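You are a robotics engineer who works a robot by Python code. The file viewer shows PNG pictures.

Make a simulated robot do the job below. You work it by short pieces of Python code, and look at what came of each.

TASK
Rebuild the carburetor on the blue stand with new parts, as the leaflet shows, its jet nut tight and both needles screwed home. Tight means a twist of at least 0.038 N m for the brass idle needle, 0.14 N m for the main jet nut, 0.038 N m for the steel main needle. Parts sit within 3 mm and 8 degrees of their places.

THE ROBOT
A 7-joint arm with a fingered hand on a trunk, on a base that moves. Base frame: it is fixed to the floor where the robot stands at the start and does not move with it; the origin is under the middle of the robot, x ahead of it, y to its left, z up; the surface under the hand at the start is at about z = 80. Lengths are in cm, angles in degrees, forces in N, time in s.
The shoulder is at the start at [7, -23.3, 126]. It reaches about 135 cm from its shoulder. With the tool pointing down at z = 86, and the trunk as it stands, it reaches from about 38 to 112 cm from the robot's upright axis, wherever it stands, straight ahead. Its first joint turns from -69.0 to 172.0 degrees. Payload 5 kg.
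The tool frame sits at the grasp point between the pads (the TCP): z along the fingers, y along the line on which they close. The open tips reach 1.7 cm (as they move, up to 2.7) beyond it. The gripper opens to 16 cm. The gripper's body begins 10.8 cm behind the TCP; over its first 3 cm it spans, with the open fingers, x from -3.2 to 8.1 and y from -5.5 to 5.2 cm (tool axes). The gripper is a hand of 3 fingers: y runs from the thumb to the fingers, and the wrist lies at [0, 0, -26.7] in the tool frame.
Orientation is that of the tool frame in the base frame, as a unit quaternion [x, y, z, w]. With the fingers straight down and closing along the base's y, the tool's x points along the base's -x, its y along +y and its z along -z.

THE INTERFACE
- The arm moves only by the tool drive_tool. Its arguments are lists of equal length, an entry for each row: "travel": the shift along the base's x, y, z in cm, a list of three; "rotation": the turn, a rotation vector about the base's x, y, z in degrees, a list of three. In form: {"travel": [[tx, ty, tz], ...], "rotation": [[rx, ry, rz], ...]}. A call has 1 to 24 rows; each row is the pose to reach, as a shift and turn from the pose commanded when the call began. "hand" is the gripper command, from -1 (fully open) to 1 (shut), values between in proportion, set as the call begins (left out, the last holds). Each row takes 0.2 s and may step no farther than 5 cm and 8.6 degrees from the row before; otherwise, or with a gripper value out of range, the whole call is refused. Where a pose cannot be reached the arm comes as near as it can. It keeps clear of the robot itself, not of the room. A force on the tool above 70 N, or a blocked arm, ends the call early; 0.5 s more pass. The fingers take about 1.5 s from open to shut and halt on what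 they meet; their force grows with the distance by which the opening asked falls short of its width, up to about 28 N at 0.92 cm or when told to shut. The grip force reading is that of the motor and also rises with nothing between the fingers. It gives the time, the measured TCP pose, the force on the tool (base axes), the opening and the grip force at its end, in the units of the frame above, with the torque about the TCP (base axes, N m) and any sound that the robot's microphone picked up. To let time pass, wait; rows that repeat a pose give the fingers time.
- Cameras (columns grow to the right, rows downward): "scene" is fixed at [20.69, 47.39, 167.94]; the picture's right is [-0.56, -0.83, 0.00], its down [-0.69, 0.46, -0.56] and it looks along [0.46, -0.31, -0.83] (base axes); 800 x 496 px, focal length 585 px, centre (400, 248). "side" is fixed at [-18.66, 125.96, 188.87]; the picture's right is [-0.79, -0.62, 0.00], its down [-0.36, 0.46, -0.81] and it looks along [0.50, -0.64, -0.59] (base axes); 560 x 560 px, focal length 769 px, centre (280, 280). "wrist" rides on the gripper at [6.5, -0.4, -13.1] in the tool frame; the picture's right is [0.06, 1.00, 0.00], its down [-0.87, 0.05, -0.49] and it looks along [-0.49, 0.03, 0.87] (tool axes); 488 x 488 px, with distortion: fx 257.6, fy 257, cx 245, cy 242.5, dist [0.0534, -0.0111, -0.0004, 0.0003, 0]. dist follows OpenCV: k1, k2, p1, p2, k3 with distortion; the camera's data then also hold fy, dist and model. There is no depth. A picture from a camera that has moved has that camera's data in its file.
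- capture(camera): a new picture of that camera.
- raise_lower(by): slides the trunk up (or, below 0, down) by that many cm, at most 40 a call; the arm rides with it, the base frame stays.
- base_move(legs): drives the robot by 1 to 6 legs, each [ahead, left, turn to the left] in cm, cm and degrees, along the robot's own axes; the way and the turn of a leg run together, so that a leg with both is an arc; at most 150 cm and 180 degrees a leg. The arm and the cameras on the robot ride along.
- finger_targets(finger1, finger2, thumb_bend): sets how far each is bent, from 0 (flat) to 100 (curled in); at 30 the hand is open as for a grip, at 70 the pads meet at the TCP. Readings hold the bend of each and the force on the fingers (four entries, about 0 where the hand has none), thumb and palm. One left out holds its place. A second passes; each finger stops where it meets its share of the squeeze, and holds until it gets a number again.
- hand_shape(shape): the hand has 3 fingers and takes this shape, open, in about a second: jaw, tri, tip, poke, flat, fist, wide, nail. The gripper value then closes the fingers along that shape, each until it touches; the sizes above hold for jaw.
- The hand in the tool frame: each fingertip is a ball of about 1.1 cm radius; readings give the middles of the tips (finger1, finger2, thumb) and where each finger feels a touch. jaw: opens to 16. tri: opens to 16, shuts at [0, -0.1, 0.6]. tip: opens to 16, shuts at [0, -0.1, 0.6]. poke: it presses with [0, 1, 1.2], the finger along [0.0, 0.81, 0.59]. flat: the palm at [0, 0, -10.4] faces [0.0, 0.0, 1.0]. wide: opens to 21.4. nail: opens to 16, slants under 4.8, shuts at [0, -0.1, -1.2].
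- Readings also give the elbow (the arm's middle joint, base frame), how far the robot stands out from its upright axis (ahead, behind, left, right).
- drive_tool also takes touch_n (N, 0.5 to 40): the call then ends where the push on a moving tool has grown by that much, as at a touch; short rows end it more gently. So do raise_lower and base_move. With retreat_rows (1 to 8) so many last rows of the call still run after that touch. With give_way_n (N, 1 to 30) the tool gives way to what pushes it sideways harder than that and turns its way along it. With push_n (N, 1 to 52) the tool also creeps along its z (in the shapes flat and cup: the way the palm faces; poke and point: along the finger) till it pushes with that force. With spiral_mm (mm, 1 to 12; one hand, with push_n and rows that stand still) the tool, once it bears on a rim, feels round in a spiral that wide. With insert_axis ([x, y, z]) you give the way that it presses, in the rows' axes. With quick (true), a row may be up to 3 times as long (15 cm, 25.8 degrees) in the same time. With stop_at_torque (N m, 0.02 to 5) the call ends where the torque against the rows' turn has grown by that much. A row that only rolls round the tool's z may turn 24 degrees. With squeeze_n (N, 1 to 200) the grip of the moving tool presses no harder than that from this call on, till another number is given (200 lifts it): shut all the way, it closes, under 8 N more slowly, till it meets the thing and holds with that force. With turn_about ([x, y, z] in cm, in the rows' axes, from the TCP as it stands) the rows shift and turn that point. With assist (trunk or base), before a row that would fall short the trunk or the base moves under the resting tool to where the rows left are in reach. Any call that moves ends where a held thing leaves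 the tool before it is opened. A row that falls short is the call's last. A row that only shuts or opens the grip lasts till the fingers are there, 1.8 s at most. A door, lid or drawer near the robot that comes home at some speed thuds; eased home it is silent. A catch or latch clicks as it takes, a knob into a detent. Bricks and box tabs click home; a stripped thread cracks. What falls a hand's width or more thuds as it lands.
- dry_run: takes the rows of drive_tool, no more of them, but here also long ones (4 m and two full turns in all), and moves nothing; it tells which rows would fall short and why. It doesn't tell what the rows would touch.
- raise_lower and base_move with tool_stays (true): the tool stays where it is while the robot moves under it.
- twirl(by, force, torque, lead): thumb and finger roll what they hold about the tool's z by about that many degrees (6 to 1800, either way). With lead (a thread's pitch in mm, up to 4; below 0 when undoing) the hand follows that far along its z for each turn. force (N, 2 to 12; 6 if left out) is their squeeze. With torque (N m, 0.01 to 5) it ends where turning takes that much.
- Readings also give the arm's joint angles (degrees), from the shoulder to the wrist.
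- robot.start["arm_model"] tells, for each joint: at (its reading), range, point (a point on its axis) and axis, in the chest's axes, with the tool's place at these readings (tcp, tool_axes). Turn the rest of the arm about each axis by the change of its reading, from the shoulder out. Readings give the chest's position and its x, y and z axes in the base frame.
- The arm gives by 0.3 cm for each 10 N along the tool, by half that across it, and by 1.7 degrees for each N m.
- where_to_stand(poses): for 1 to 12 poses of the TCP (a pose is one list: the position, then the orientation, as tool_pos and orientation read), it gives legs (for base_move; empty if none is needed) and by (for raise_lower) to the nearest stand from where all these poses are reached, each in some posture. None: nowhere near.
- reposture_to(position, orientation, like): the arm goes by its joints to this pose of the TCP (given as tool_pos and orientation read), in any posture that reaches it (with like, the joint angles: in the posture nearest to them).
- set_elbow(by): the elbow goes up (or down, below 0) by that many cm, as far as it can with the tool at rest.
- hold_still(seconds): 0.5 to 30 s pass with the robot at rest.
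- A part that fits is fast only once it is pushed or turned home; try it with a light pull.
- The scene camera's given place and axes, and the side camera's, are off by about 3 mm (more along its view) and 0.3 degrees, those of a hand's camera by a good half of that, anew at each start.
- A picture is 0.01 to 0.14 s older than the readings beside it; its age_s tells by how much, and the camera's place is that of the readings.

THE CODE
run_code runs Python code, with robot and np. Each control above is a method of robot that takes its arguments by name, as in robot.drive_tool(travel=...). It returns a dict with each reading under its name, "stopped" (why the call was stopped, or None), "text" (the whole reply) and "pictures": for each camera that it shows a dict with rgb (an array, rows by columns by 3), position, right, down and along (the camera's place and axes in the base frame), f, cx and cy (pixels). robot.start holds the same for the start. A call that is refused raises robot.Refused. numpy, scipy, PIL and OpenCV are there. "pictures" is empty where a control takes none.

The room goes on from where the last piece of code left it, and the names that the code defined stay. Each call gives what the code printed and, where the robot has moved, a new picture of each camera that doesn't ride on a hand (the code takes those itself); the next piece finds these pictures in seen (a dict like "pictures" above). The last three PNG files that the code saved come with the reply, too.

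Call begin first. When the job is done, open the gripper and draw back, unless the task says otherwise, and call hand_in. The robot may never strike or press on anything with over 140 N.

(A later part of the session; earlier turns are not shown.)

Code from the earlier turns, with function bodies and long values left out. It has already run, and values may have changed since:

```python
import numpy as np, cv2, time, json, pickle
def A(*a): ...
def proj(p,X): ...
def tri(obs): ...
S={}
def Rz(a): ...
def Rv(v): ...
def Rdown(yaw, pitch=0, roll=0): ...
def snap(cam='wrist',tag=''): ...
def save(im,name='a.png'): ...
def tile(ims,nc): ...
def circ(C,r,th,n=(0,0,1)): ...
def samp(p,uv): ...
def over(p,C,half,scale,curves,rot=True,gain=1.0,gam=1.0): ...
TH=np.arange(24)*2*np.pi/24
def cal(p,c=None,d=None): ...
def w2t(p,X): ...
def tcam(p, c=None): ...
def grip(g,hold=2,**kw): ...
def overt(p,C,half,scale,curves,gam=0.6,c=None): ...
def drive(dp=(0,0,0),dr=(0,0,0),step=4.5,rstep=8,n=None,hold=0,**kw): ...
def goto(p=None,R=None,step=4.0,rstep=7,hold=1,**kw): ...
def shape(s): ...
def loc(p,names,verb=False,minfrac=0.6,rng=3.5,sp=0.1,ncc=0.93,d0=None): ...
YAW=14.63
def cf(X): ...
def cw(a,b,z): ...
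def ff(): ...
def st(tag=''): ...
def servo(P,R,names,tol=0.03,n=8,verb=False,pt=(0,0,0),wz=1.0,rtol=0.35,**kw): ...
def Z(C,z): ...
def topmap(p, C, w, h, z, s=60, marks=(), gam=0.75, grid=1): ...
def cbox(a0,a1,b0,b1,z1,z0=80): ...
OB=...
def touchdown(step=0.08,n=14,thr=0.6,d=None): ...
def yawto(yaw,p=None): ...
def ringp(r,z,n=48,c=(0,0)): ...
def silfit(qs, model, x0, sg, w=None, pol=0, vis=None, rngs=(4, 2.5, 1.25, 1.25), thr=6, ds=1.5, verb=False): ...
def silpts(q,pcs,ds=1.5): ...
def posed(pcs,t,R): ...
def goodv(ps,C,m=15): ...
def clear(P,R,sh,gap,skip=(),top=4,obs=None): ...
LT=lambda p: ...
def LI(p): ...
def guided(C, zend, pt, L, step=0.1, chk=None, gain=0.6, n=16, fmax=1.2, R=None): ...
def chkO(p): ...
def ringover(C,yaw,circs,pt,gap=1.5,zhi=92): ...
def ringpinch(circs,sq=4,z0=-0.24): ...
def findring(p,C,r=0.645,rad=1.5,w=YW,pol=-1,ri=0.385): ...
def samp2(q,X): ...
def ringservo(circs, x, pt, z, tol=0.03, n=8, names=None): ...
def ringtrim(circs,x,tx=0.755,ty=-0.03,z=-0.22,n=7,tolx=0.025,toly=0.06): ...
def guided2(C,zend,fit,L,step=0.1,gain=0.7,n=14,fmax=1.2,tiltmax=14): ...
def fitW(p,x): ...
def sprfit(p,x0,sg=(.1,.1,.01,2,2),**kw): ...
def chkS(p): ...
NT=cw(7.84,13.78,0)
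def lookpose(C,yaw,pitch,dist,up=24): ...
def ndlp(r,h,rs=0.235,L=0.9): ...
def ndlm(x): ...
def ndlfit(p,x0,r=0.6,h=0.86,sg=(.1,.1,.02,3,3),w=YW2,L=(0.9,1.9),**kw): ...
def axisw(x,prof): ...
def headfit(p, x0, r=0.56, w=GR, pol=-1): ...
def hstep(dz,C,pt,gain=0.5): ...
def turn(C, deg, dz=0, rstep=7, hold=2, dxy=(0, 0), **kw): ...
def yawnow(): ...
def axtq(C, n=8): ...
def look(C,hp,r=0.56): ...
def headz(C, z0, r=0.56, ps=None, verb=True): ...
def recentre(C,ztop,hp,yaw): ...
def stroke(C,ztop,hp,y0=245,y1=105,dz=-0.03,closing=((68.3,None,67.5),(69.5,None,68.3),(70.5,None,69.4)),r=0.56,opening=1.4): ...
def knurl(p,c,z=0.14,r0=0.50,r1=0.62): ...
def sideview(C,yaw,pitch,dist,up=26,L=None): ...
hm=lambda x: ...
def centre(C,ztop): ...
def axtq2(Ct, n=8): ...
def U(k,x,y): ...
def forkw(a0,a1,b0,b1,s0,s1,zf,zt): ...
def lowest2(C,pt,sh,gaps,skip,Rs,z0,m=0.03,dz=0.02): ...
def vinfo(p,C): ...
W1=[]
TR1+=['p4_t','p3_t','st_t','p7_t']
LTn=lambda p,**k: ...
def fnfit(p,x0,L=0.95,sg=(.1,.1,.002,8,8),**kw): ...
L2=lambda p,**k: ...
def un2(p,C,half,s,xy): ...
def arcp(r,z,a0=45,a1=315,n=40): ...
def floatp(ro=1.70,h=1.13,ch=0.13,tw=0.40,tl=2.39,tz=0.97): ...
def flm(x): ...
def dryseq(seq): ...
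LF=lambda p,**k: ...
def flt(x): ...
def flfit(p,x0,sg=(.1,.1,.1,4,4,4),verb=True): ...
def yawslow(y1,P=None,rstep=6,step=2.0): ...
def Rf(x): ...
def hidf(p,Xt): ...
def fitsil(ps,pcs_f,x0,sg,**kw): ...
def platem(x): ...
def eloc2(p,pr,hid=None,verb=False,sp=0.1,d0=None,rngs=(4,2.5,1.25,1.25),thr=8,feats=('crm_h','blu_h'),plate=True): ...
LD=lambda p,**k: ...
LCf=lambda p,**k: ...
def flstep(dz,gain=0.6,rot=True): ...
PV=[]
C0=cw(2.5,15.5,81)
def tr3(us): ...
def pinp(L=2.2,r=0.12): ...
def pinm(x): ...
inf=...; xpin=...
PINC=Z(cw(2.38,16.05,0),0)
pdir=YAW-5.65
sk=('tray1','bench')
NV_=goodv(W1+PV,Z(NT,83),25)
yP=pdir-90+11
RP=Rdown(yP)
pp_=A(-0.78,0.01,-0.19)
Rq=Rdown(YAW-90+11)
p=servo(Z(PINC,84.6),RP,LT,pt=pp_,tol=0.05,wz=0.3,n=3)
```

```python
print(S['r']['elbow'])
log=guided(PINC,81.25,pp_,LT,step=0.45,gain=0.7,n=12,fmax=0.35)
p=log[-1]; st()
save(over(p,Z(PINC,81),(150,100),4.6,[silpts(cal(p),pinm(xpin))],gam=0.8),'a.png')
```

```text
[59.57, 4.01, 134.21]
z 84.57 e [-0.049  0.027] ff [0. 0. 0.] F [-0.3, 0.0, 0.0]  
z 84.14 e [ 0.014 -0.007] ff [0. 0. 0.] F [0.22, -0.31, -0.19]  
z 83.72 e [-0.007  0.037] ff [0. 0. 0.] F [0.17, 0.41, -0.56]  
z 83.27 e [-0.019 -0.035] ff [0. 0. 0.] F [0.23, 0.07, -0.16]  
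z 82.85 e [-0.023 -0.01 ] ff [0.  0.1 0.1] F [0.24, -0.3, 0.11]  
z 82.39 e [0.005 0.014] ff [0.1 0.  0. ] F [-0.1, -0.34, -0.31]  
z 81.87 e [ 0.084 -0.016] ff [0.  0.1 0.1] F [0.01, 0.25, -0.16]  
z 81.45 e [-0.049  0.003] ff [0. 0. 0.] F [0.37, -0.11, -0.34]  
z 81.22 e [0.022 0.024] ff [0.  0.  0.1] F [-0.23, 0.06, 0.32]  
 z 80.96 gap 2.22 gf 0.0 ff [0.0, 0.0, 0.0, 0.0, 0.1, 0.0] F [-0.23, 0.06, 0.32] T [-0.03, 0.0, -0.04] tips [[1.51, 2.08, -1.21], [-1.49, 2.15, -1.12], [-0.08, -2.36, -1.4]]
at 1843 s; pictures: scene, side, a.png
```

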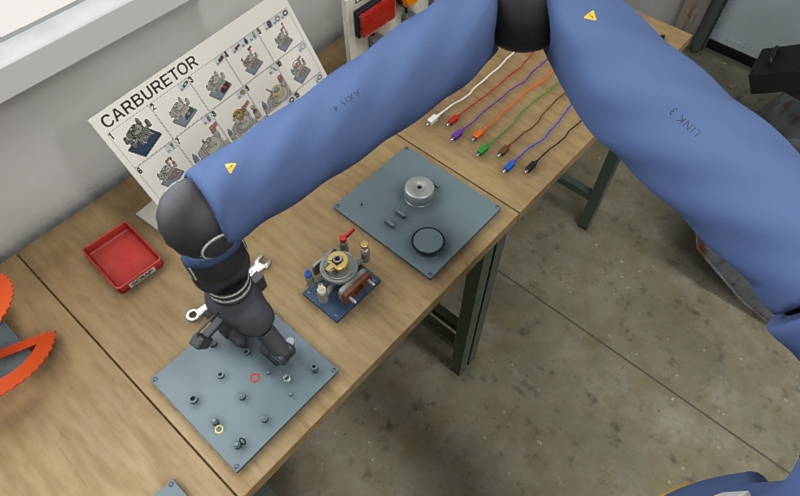

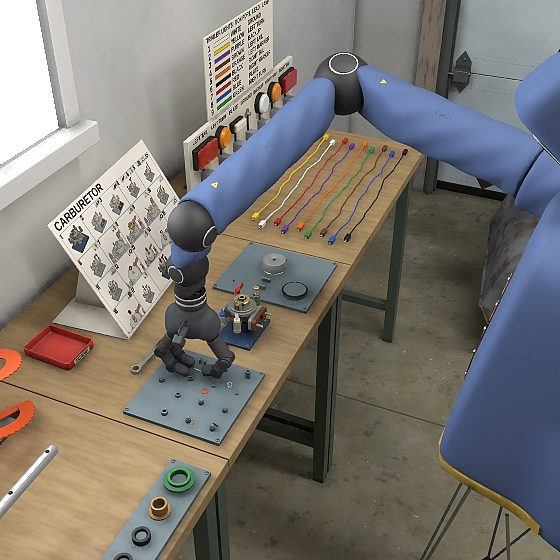

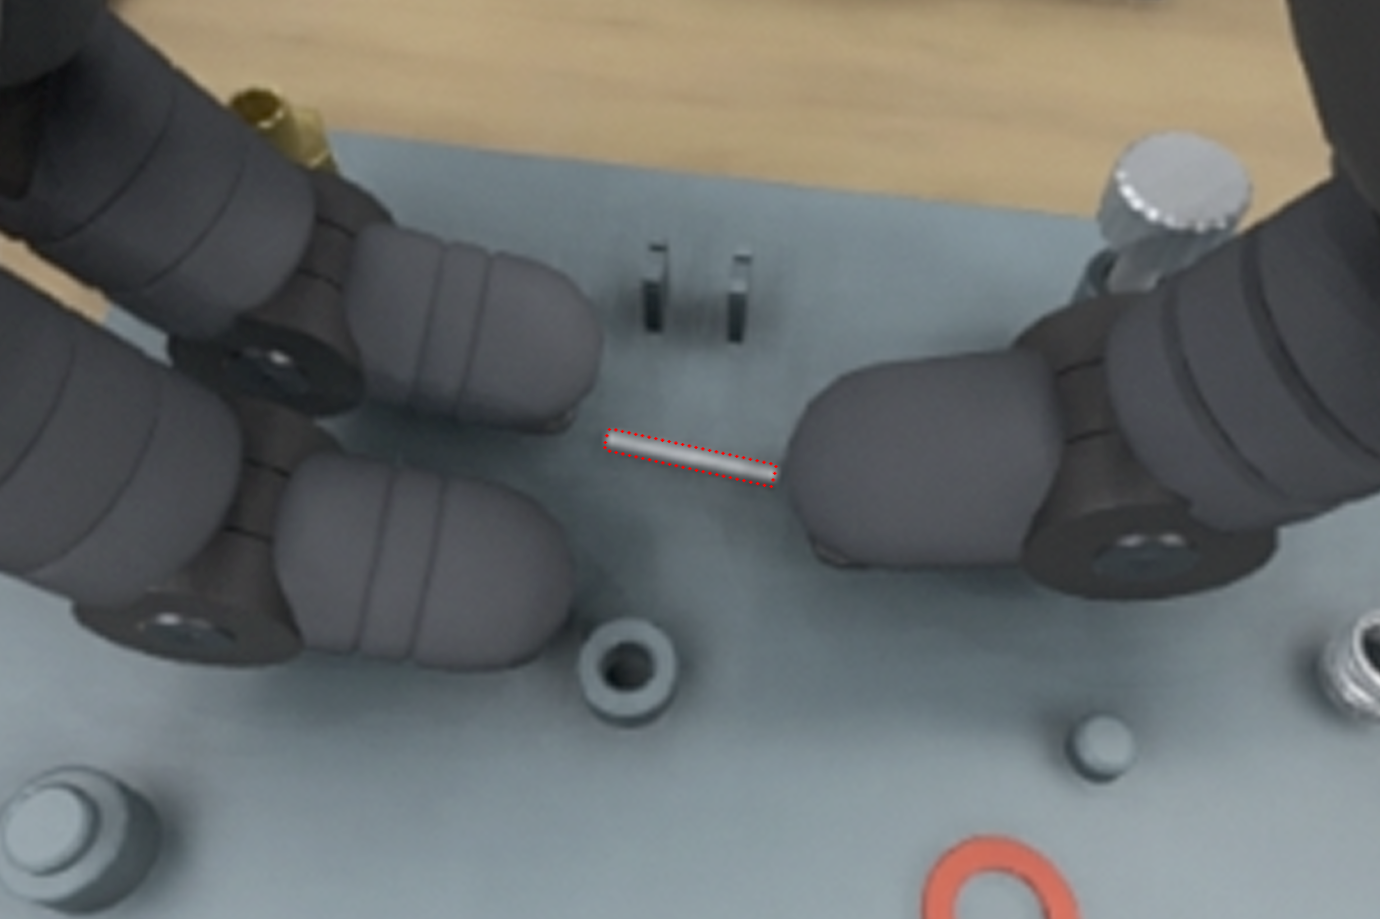

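```python
p=servo(Z(PINC,81.04),RP,LT,pt=pp_,tol=0.03,wz=1,n=6); st()
ends=[w2t(p,xpin[:3]+s*1.1*A(np.cos(np.radians(xpin[3])),np.sin(np.radians(xpin[3])),0)) for s in(1,-1)]; print(ends)
gx=[A(x,y,-0.19) for x in(-1.0,-0.86,-0.72,0,0.72,0.86) for y in(1.4,-1.37)]
save(overt(p,A(-0.3,0,-0.19),(48,26),16,[np.array(gx)],gam=0.5),'a.png')
```

```text
servo end [-0.017 -0.024  0.017] [-0.099  0.094 -0.166] it 6 n 2
 z 80.73 gap 2.22 gf 0.0 ff [0.0, 0.0, 0.0, 0.0, 0.0, 0.0] F [0.1, 0.3, -0.8] T [-0.01, 0.02, 0.02] tips [[1.51, 2.08, -1.21], [-1.49, 2.15, -1.12], [-0.08, -2.36, -1.4]]  
[array([-1.012,  1.057, -0.187]), array([-0.587, -1.101, -0.191])]
at 1846 s; pictures: scene, side, a.png
```

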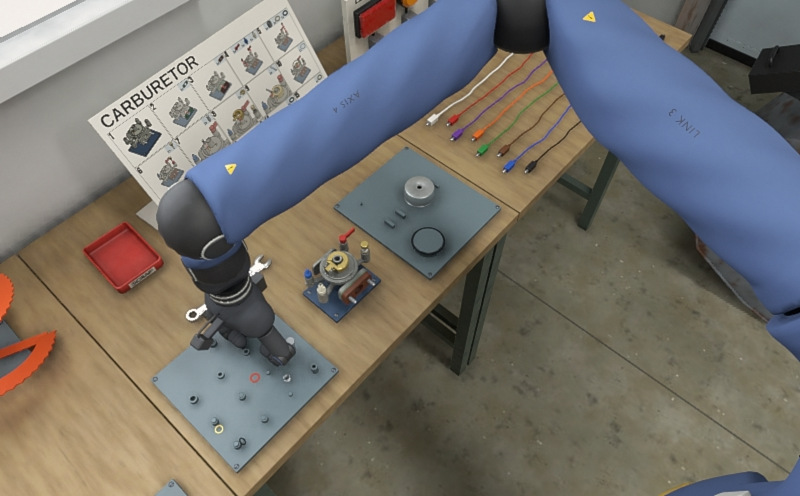

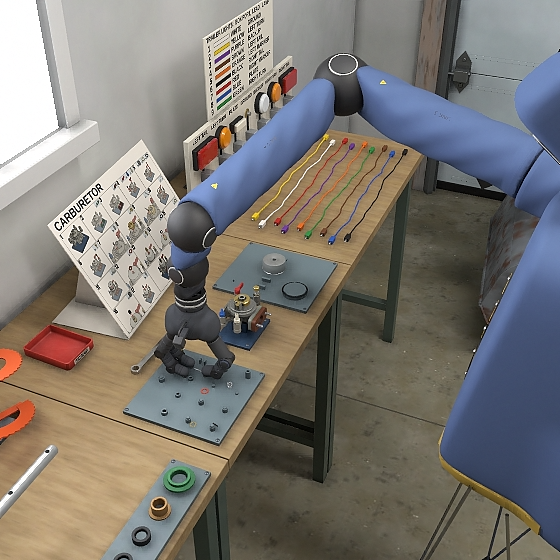

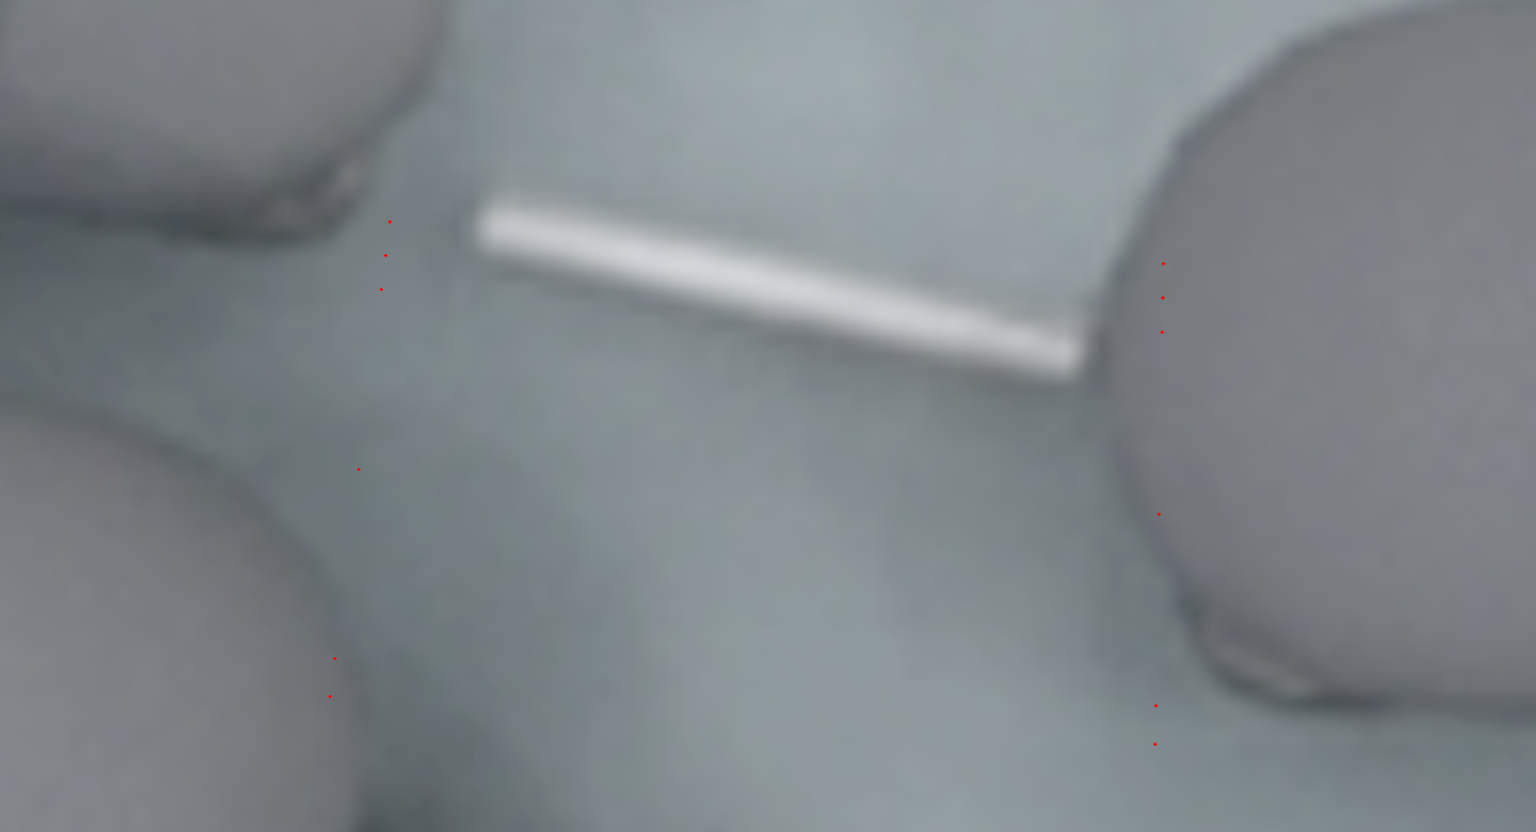

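```python
print(touchdown(0.04,6,0.25)); st()
for i in range(5):
    drive((0,0,0.035),hold=1); print([ff()[k] for k in(0,1,4)])
    if sum(ff()[k] for k in(0,1,4))<0.35: break
pa=snap(); loc(pa,TR1,minfrac=0.5,verb=True)
ends=[w2t(pa,xpin[:3]+s*1.1*A(np.cos(np.radians(xpin[3])),np.sin(np.radians(xpin[3])),0)) for s in(1,-1)]; print(ends)
save(overt(pa,A(-0.3,0,-0.19),(48,26),16,[np.array(gx)],gam=0.5),'a.png')
```

```text
True
 z 80.87 gap 2.23 gf 0.0 ff [0.0, 1.8, 0.0, 0.0, 0.0, 0.0] F [0.8, 1.1, 1.8] T [-0.02, -0.02, 0.02] tips [[1.51, 2.08, -1.21], [-1.49, 2.15, -1.12], [-0.08, -2.36, -1.4]]  {'touch': [None, [-1.55, 1.8, -0.05], None]}
[0.0, 0.6, 0.0]
[0.1, 0.2, 0.1]
[0.0, 0.0, 0.0]
loc [ 0.085  0.022  0.079  0.005 -0.027 -0.02 ] sd [0.014 0.013 0.014] red_i:0.09 red_o:0.04 p4_t:0.85 p3_t:0.04 p7_t:1.44
[array([-0.956,  1.064, -0.07 ]), array([-0.533, -1.095, -0.072])]
at 1850 s; pictures: scene, side, a.png
```

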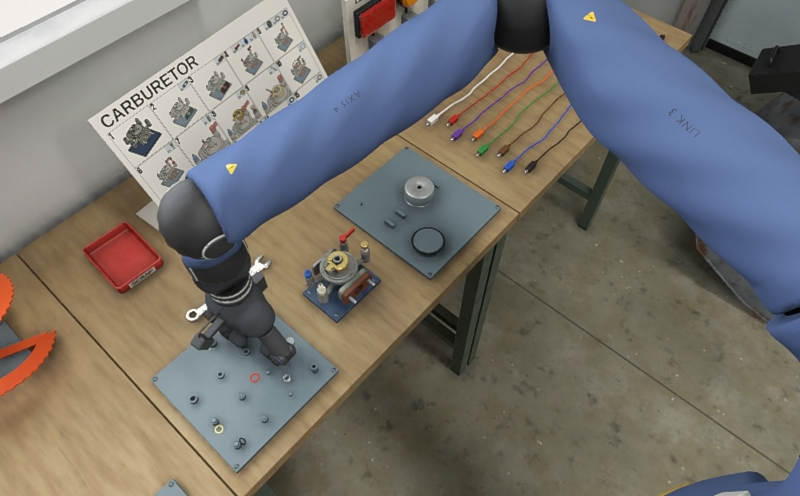

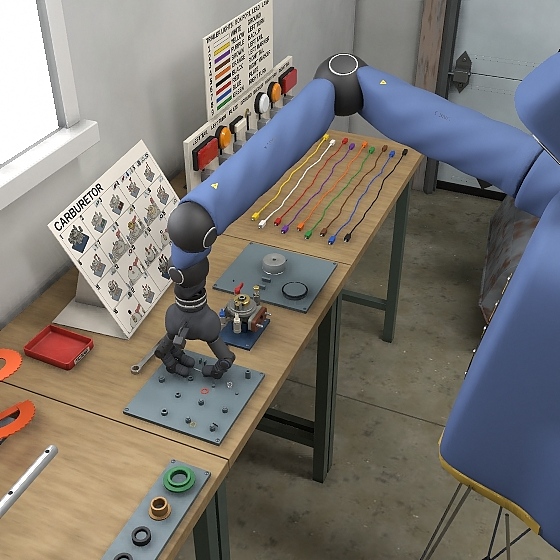

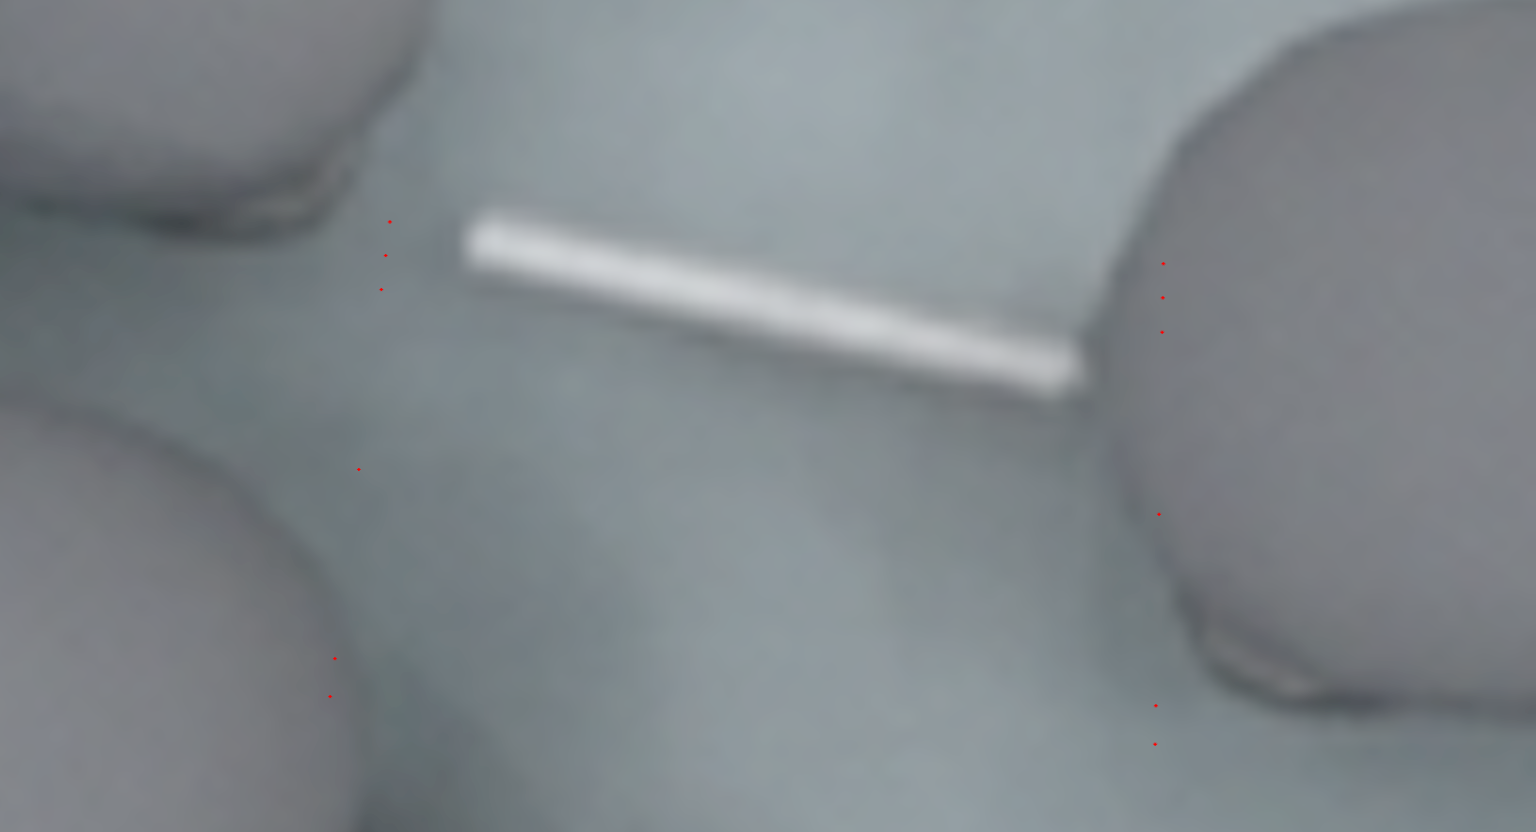

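```python
def pint(x): return posed(pinp(2.2,0.14),x[:3],Rz(x[3])@Rv([0,x[4],0]))
def pinline(p,x0,z=None,n=17,half=0.75):
    # the bright streak along the pin, as points on the plane z of the tool frame
    q=tcam(p); z=x0[2] if z is None else z; u=A(np.cos(np.radians(x0[3])),np.sin(np.radians(x0[3])),0); v=A(-u[1],u[0],0); ts=np.linspace(-half,half,n); ss=np.arange(-0.3,0.301,0.01); o=[]
    for t in ts:
        I=samp(q,proj(q,A(x0[0],x0[1],z)+t*u+ss[:,None]*v)).mean(1); w=np.clip(I-(I.max()+np.median(I))/2,0,None); o.append((w*ss).sum()/w.sum())
    k,b=np.polyfit(ts,o,1); return np.r_[A(x0[0],x0[1],z)+b*v,x0[3]+np.degrees(np.arctan(k)),0],np.std(np.polyval([k,b],ts)-o)
xt=A(-0.78,0,-0.19,101,0)
for i in range(4):
    p=snap(); x,sd=pinline(p,xt); print(x,sd,[ff()[k] for k in(0,1,4)])
    if abs(x[0]+0.79)<0.025: break
    drive(S['cR']@A((x[0]+0.79)*0.8,0,0),hold=1)
pa=p
drive(hand=1,hold=6,squeeze_n=3); st(); pb=snap(); print(pinline(pb,xt))
save(tile([overt(q,A(-0.3,0,-0.19),(48,20),16,[],gam=0.5) for q in(pa,pb)],1),'a.png')
```

```text
[ -0.748   0.006  -0.19  100.911   0.   ] 0.002761451850945849 [0.0, 0.0, 0.0]
[ -0.857  -0.015  -0.19  100.857   0.   ] 0.0018678883492157753 [0.0, 0.0, 0.0]
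[ -0.757   0.004  -0.19  100.955   0.   ] 0.0033077798056075527 [0.0, 0.0, 0.0]
[ -0.765   0.003  -0.19  100.936   0.   ] 0.0028619864971608775 [0.0, 0.0, 0.0]
 z 80.89 gap 0.17 gf 3.3 ff [1.4, 0.1, 0.0, 0.0, 0.1, 0.0] F [0.58, 0.21, 0.08] T [0.01, 0.01, -0.03] tips [[1.51, 1.82, -1.18], [-1.56, 0.55, -1.24], [0.03, -1.06, -1.34]]  {'touch': [[2.0, 1.05, -0.42], None, None]}
(array([ -0.812,  -0.006,  -0.19 , 102.119,   0.   ]), np.float64(0.11344432898898607))
at 1855 s; pictures: scene, side, a.png
```

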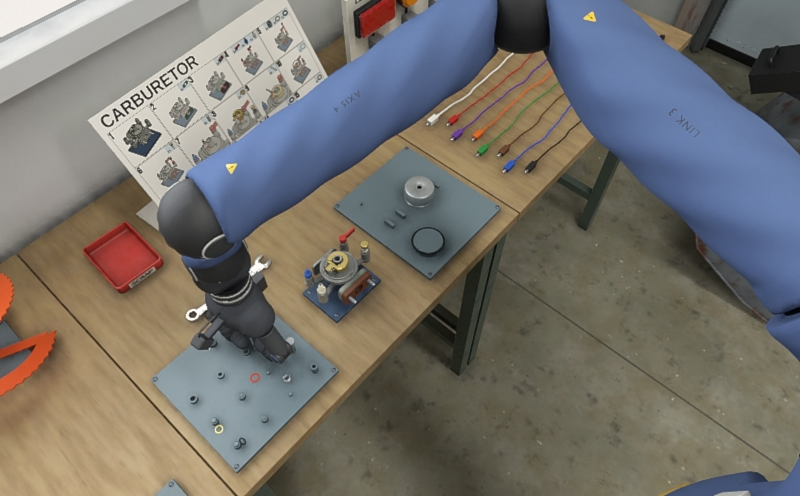

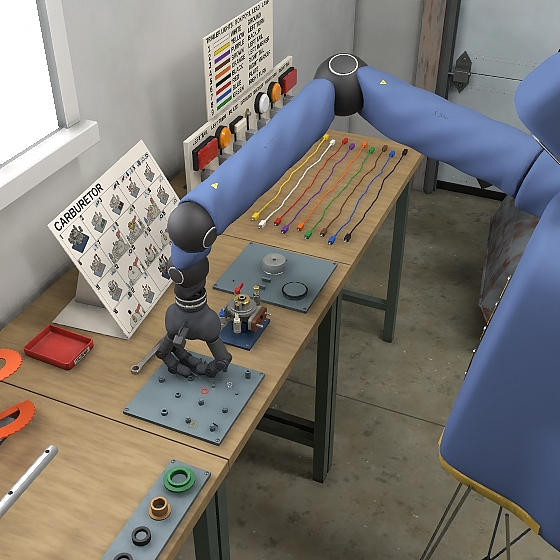

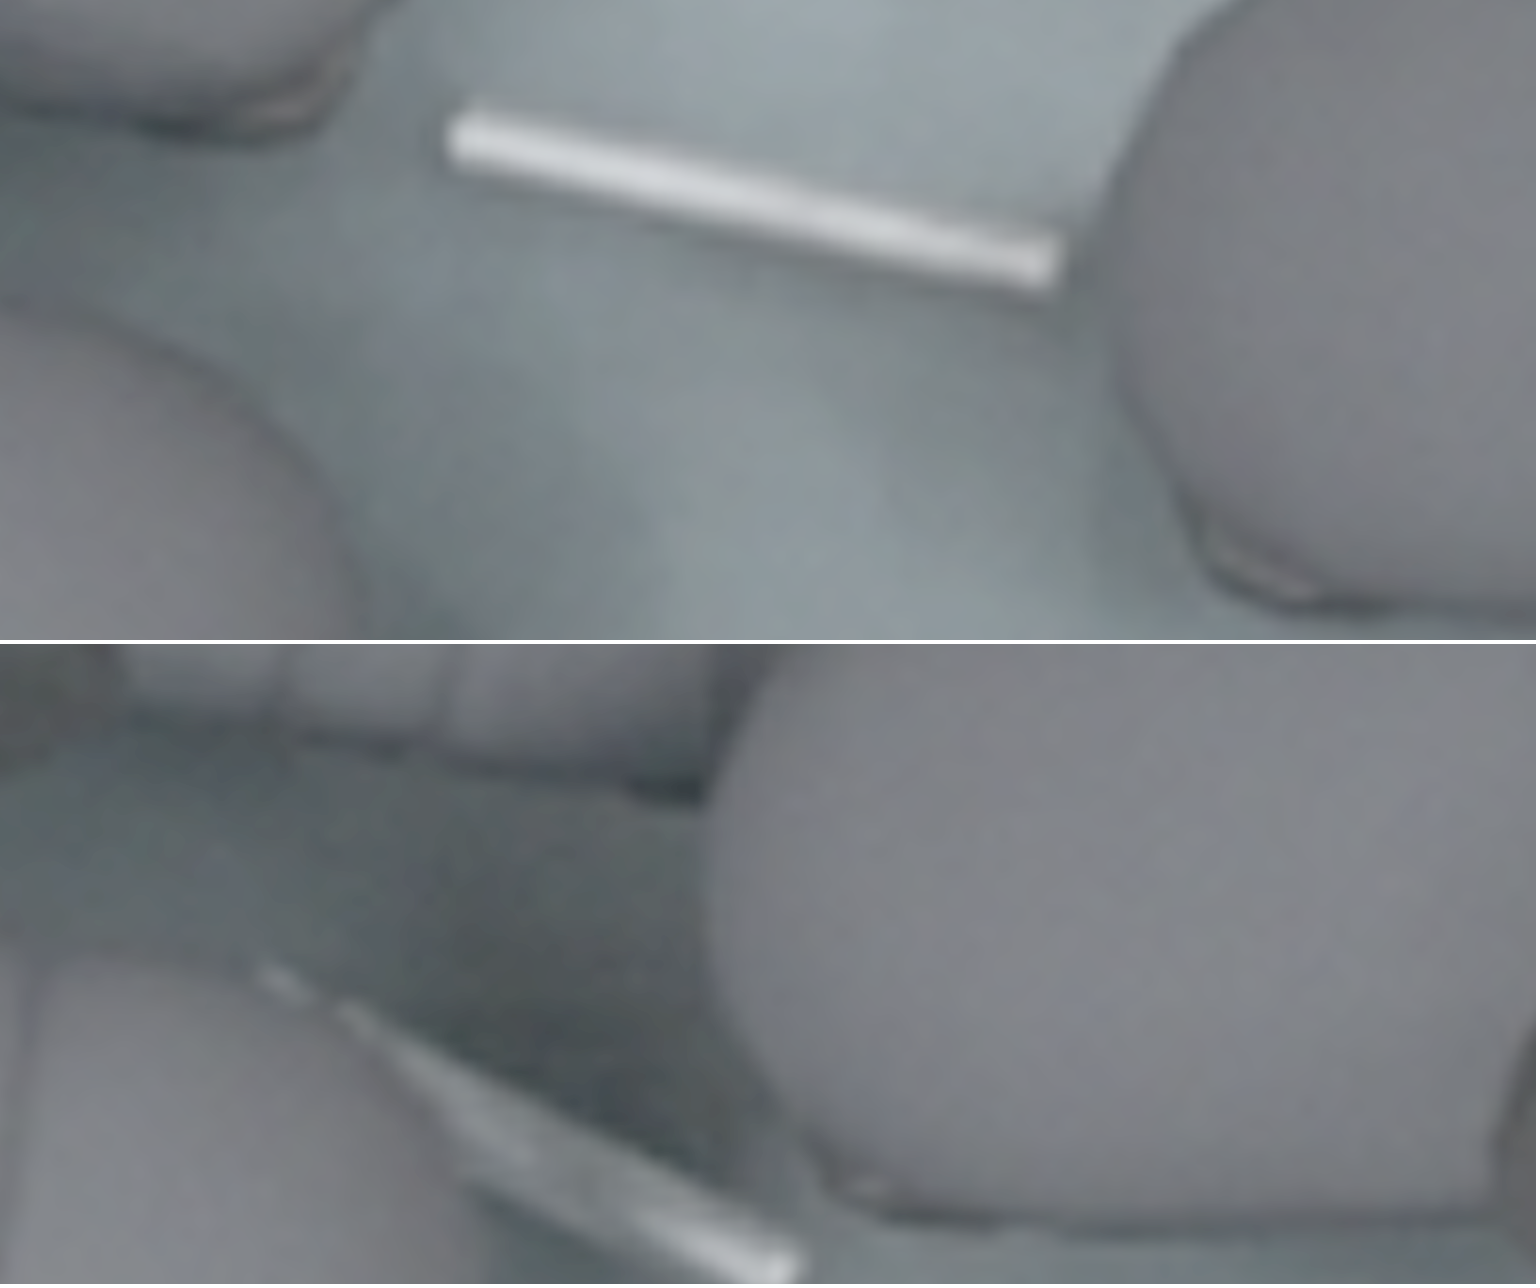

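```python
p0_=snap(); grip(2.2,hold=2); st(); p1=snap(); LT(p1)
drive((0,0,4),step=0.5,hold=1); st(); p2=snap(); loc(p2,TR1,minfrac=0.6,verb=True)
save(tile([over(q,cw(2.4,17,81),(70,60),5.5,[],gam=0.7) for q in(p1,p2)],2),'a.png')
save(topmap(p2,cw(2.4,17,0),8,8,81.02,s=110,grid=1),'b.png')
```

```text
z 80.88 gap 2.0 gf 0.1 ff [0.0, 0.0, 0.0, 0.1, 0.0, 0.0] F [0.29, 0.04, 0.12] T [0.01, -0.02, 0.0] tips [[1.45, 2.24, -1.17], [-1.5, 2.21, -1.12], [0.02, -2.25, -1.32]]  
 z 84.74 gap 2.0 gf 0.1 ff [0.1, 0.1, 0.0, 0.0, 0.0, 0.0] F [0.1, -0.9, -0.1] T [0.01, -0.01, 0.02] tips [[1.45, 2.24, -1.17], [-1.5, 2.21, -1.12], [0.02, -2.25, -1.32]]  
loc [-0.058 -0.151 -0.017 -0.017 -0.005 -0.069] sd [0.016 0.017 0.017] red_i:0.04 red_o:0.02 p4_t:0.23 p3_t:0.03 p7_t:0.11
at 1858 s; pictures: scene, side, a.png, b.png
```

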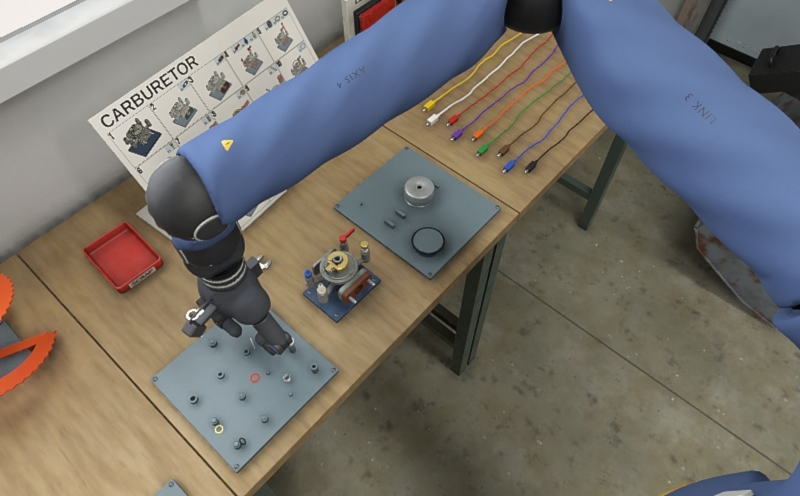

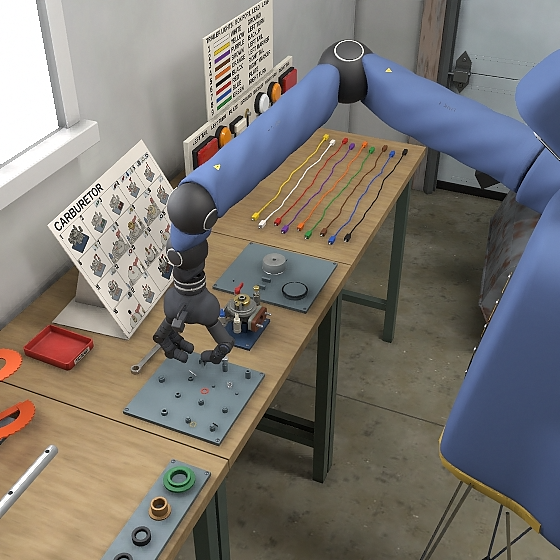

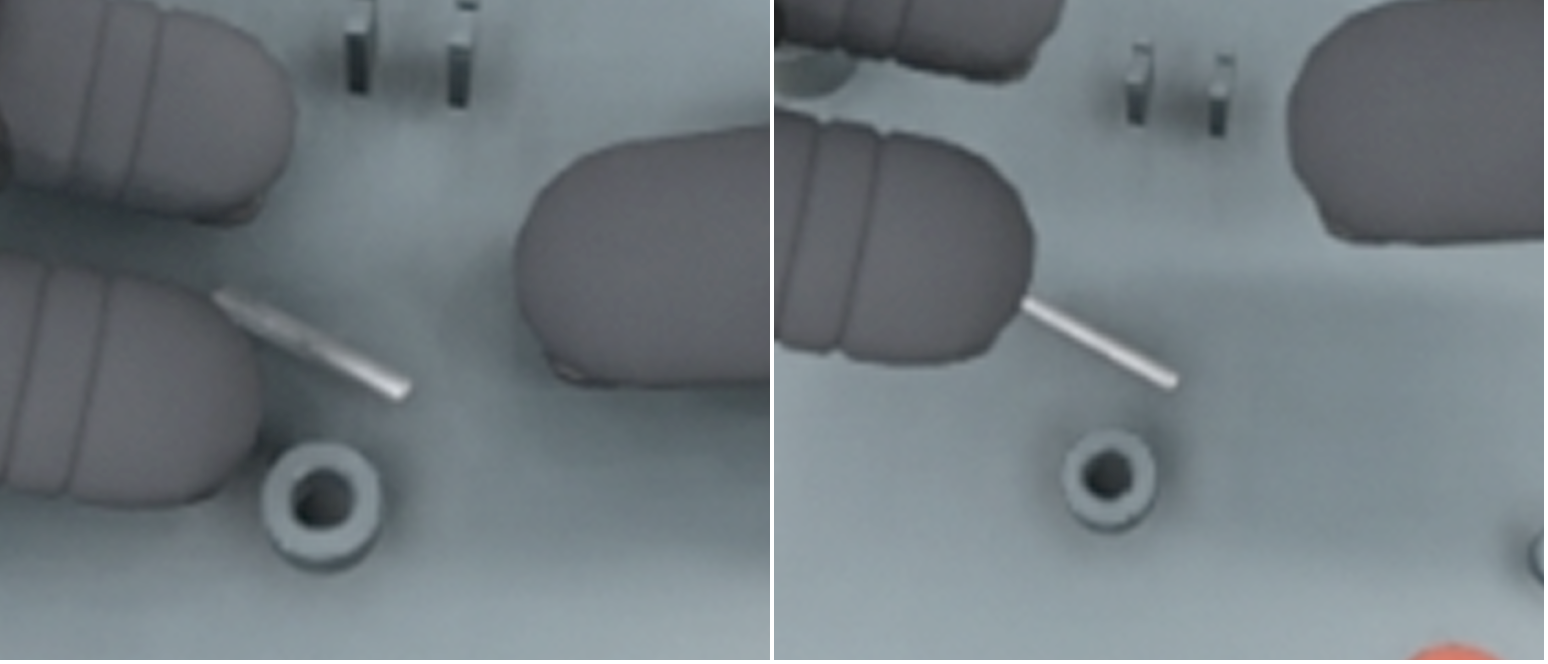

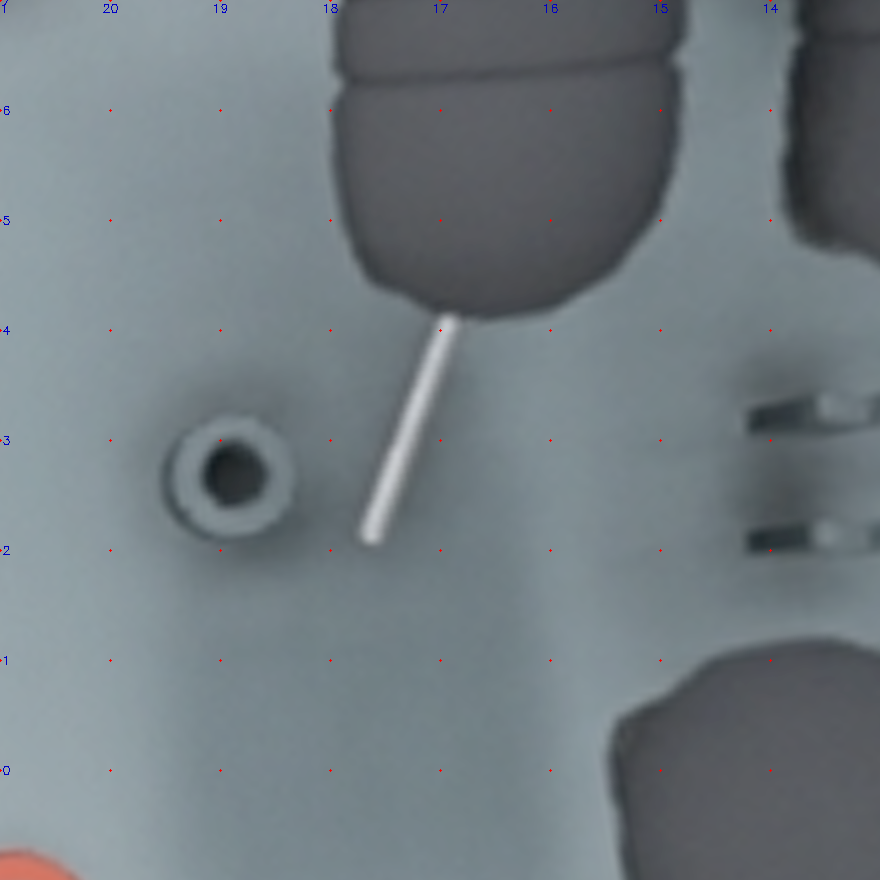

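```python
def pinfind(p,a,b,ang,z=81.03):
    q=cal(p); x=A(a,b,ang)
    for it in range(2):
        u=Rz(YAW+x[2])[:,0]; v=Rz(YAW+x[2])[:,1]; C=cw(x[0],x[1],z); ts=np.linspace(-0.7,0.7,15); ss=np.arange(-0.4,0.401,0.01); o=[]
        for t in ts:
            I=samp(q,proj(q,C+t*u+ss[:,None]*v)).mean(1); w=np.clip(I-(I.max()+np.median(I))/2,0,None); o.append((w*ss).sum()/w.sum())
        k,b_=np.polyfit(ts,o,1); C=C+b_*v; x[2]+=np.degrees(np.arctan(k)); u=Rz(YAW+x[2])[:,0]
        tt=np.arange(-1.7,1.7,0.01); I=samp(q,proj(q,C+tt[:,None]*u)).mean(1); D=I[10:]-I[:-10]; tm=tt[5:-5]
        e0=tm[np.where(tm<-0.5,D,-99).argmax()]; e1=tm[np.where(tm>0.5,D,99).argmin()]; x[:2]=cf(C+u*(e0+e1)/2)[:2]
    return x,e1-e0,np.std(np.polyval([k,b_],ts)-o)
print(pinfind(p2,3.1,17.28,-19.5))
OB['nut']=('cyl',NT,0.76,83.3); OB['nutN']=('cyl',NT,0.4,83.9)
def pinclr(a,b,ang,gaps=(-0.3,0.5)):
    o=[]
    for y in(YAW+ang,YAW+ang+180):
        R=Rdown(y); o.append(min(clear(cw(a,b,80.9)-R@A(0,0,-0.11),R,'nail',g,skip=sk,top=1)[0][0] for g in gaps))
    return o
for ang in(-20,-8):
  print('ang',ang,'  b=',np.arange(15,18.6,0.5))
  for a in np.arange(3,7.6,0.5): print(a,' '.join('%5.2f/%5.2f'%tuple(pinclr(a,b,ang)) for b in np.arange(15,18.6,0.5)))
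```

```text
(array([  3.106,  17.296, -20.239]), np.float64(2.1800000000000024), np.float64(0.0019420711749367678))
ang -20   b= [15.  15.5 16.  16.5 17.  17.5 18.  18.5]
3.0 -1.16/-0.39 -1.16/-0.53 -1.03/-0.63 -0.86/-0.65 -0.70/-0.65 -0.53/-0.57 -0.44/-0.51 -0.24/-0.50
3.5 -1.16/-0.70 -1.16/-0.52 -1.03/-0.32 -0.86/-0.28 -0.70/-0.29 -0.54/-0.31 -0.52/-0.31 -0.47/-0.24
4.0 -1.01/-1.00 -1.03/-0.84 -1.02/-0.65 -0.86/-0.45 -0.70/-0.23 -0.54/-0.08 -0.51/-0.07 -0.40/-0.41
4.5 -0.62/-1.00 -0.71/-0.86 -0.72/-0.72 -0.72/-0.57 -0.66/-0.40 -0.54/-0.28 -0.53/-0.10 -0.35/-0.45
5.0 -0.14/-1.00 -0.26/-0.86 -0.34/-0.72 -0.39/-0.57 -0.42/-0.40 -0.42/-0.29 -0.41/-0.09 -0.46/-0.32
5.5 -0.12/-0.86  0.18/-0.86  0.07/-0.72 -0.01/-0.57 -0.13/-0.40 -0.19/-0.36 -0.35/-0.38 -0.51/-0.34
6.0 -0.24/-1.04  0.26/-0.97  0.53/-0.79  0.37/-0.62  0.28/-0.46 -0.05/-0.46 -0.26/-0.53 -0.42/-0.62
6.5 -0.23/-1.52 -0.10/-1.42  0.08/-1.27  0.25/-1.10  0.12/-0.93  0.03/-0.80  0.01/-0.65 -0.17/-0.76
7.0 -0.73/-1.49 -0.57/-1.66 -0.40/-1.67 -0.23/-1.51 -0.19/-1.38 -0.27/-1.29 -0.25/-1.13 -0.25/-0.93
7.5 -1.21/-1.01 -1.04/-1.17 -0.87/-1.35 -0.69/-1.54 -0.52/-1.71 -0.42/-1.65 -0.52/-1.54 -0.60/-1.13
ang -8   b= [15.  15.5 16.  16.5 17.  17.5 18.  18.5]
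3.0 -1.16/-0.44 -1.16/-0.36 -1.04/-0.28 -0.91/-0.34 -0.76/-0.49 -0.61/-0.53 -0.49/-0.53 -0.38/-0.50
3.5 -1.16/-0.90 -1.16/-0.85 -1.04/-0.74 -0.91/-0.60 -0.76/-0.44 -0.61/-0.35 -0.51/-0.39 -0.53/-0.30
4.0 -0.72/-1.14 -0.75/-1.00 -0.75/-0.86 -0.74/-0.72 -0.67/-0.56 -0.57/-0.39 -0.53/-0.29 -0.53/-0.21
4.5 -0.24/-1.14 -0.29/-1.00 -0.30/-0.86 -0.31/-0.72 -0.48/-0.56 -0.51/-0.39 -0.53/-0.29 -0.47/-0.21
5.0  0.24/-1.03  0.20/-1.00  0.11/-0.86 -0.06/-0.72 -0.23/-0.56 -0.31/-0.39 -0.34/-0.29 -0.42/-0.06
5.5  0.24/-0.80  0.61/-0.73  0.46/-0.65  0.16/-0.59 -0.18/-0.53 -0.35/-0.52 -0.43/-0.51 -0.58/-0.43
6.0  0.04/-1.29  0.11/-1.21  0.18/-1.14  0.14/-1.09 -0.20/-1.02 -0.35/-1.01 -0.49/-0.93 -0.66/-0.86
6.5 -0.45/-1.66 -0.38/-1.61 -0.31/-1.64 -0.24/-1.58 -0.17/-1.49 -0.31/-1.47 -0.40/-1.34 -0.58/-1.01
7.0 -0.95/-1.25 -0.87/-1.35 -0.79/-1.43 -0.73/-1.49 -0.67/-1.56 -0.67/-1.60 -0.63/-1.46 -0.56/-1.21
7.5 -1.43/-0.79 -1.34/-0.87 -1.29/-0.93 -1.23/-0.99 -1.16/-1.13 -1.16/-1.21 -1.07/-1.12 -0.97/-0.98
at 1858 s; pictures: none, as the robot has not moved
```

```python
xw,_,_=pinfind(p2,3.1,17.28,-20); u=Rz(YAW+xw[2])[:,0]; Cp=cw(xw[0],xw[1],0)
Rpu=Rdown(YAW+xw[2]+90,5); gp=0.9; pe_=A(1.35,gp/2+0.295,-0.19)
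E0=Z(Cp-u*1.35,81.07)
for s in np.arange(0,3.6,0.5): print(s,clear(E0+u*s-Rpu@pe_,Rpu,'nail',gp,skip=('bench',),top=3))
drive((0,0,4),step=2); yawto(YAW+xw[2]+90,Z(E0,88)-Rpu@pe_); grip(gp); goto(Z(E0,83.0)-Rpu@pe_,Rpu,step=2)
p=servo(Z(E0,82.0),Rpu,LT,pt=pe_,tol=0.04,wz=0.3,n=4); loc(p,TR1,minfrac=0.6,verb=True); st()
save(over(p,Z(Cp,81),(150,100),4.6,[],gam=0.8),'a.png')
```

```text
0.0 [(0.08, 'tray1', 0), (0.36, 'fnH', 1), (0.59, 'p4', 0)]
0.5 [(0.08, 'tray1', 0), (0.21, 'fnH', 1), (0.94, 'p4', 0)]
1.0 [(0.08, 'tray1', 0), (0.13, 'fnH', 1), (0.81, 'nut', 2)]
1.5 [(0.08, 'tray1', 0), (0.17, 'fnH', 1), (0.74, 'nut', 2)]
2.0 [(0.08, 'tray1', 0), (0.29, 'fnH', 1), (0.75, 'nut', 2)]
2.5 [(0.08, 'tray1', 0), (0.42, 'fnH', 1), (0.85, 'nut', 2)]
3.0 [(0.08, 'tray1', 0), (0.55, 'fnH', 1), (0.91, 'nut', 2)]
3.5 [(0.08, 'tray1', 0), (0.68, 'fnH', 1), (0.93, 'nut', 2)]
servo end [-0.007  0.007 -0.039] [0.197 0.201 0.169] it 3 n 4
loc [ 0.028  0.035 -0.077 -0.003  0.018  0.075] sd [0.02  0.01  0.007] t1s0:0.27 t1s1:0.11 cH_i:0.37 p7_t:0.16
 z 82.03 gap 0.96 gf 0.0 ff [0.0, 0.1, 0.0, 0.0, 0.1, 0.1] F [0.9, 0.2, -0.9] T [-0.01, -0.02, -0.03] tips [[1.49, 1.49, -1.18], [-1.49, 1.46, -1.17], [0.05, -1.7, -1.3]]
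at 1869 s; pictures: scene, side, a.png
```

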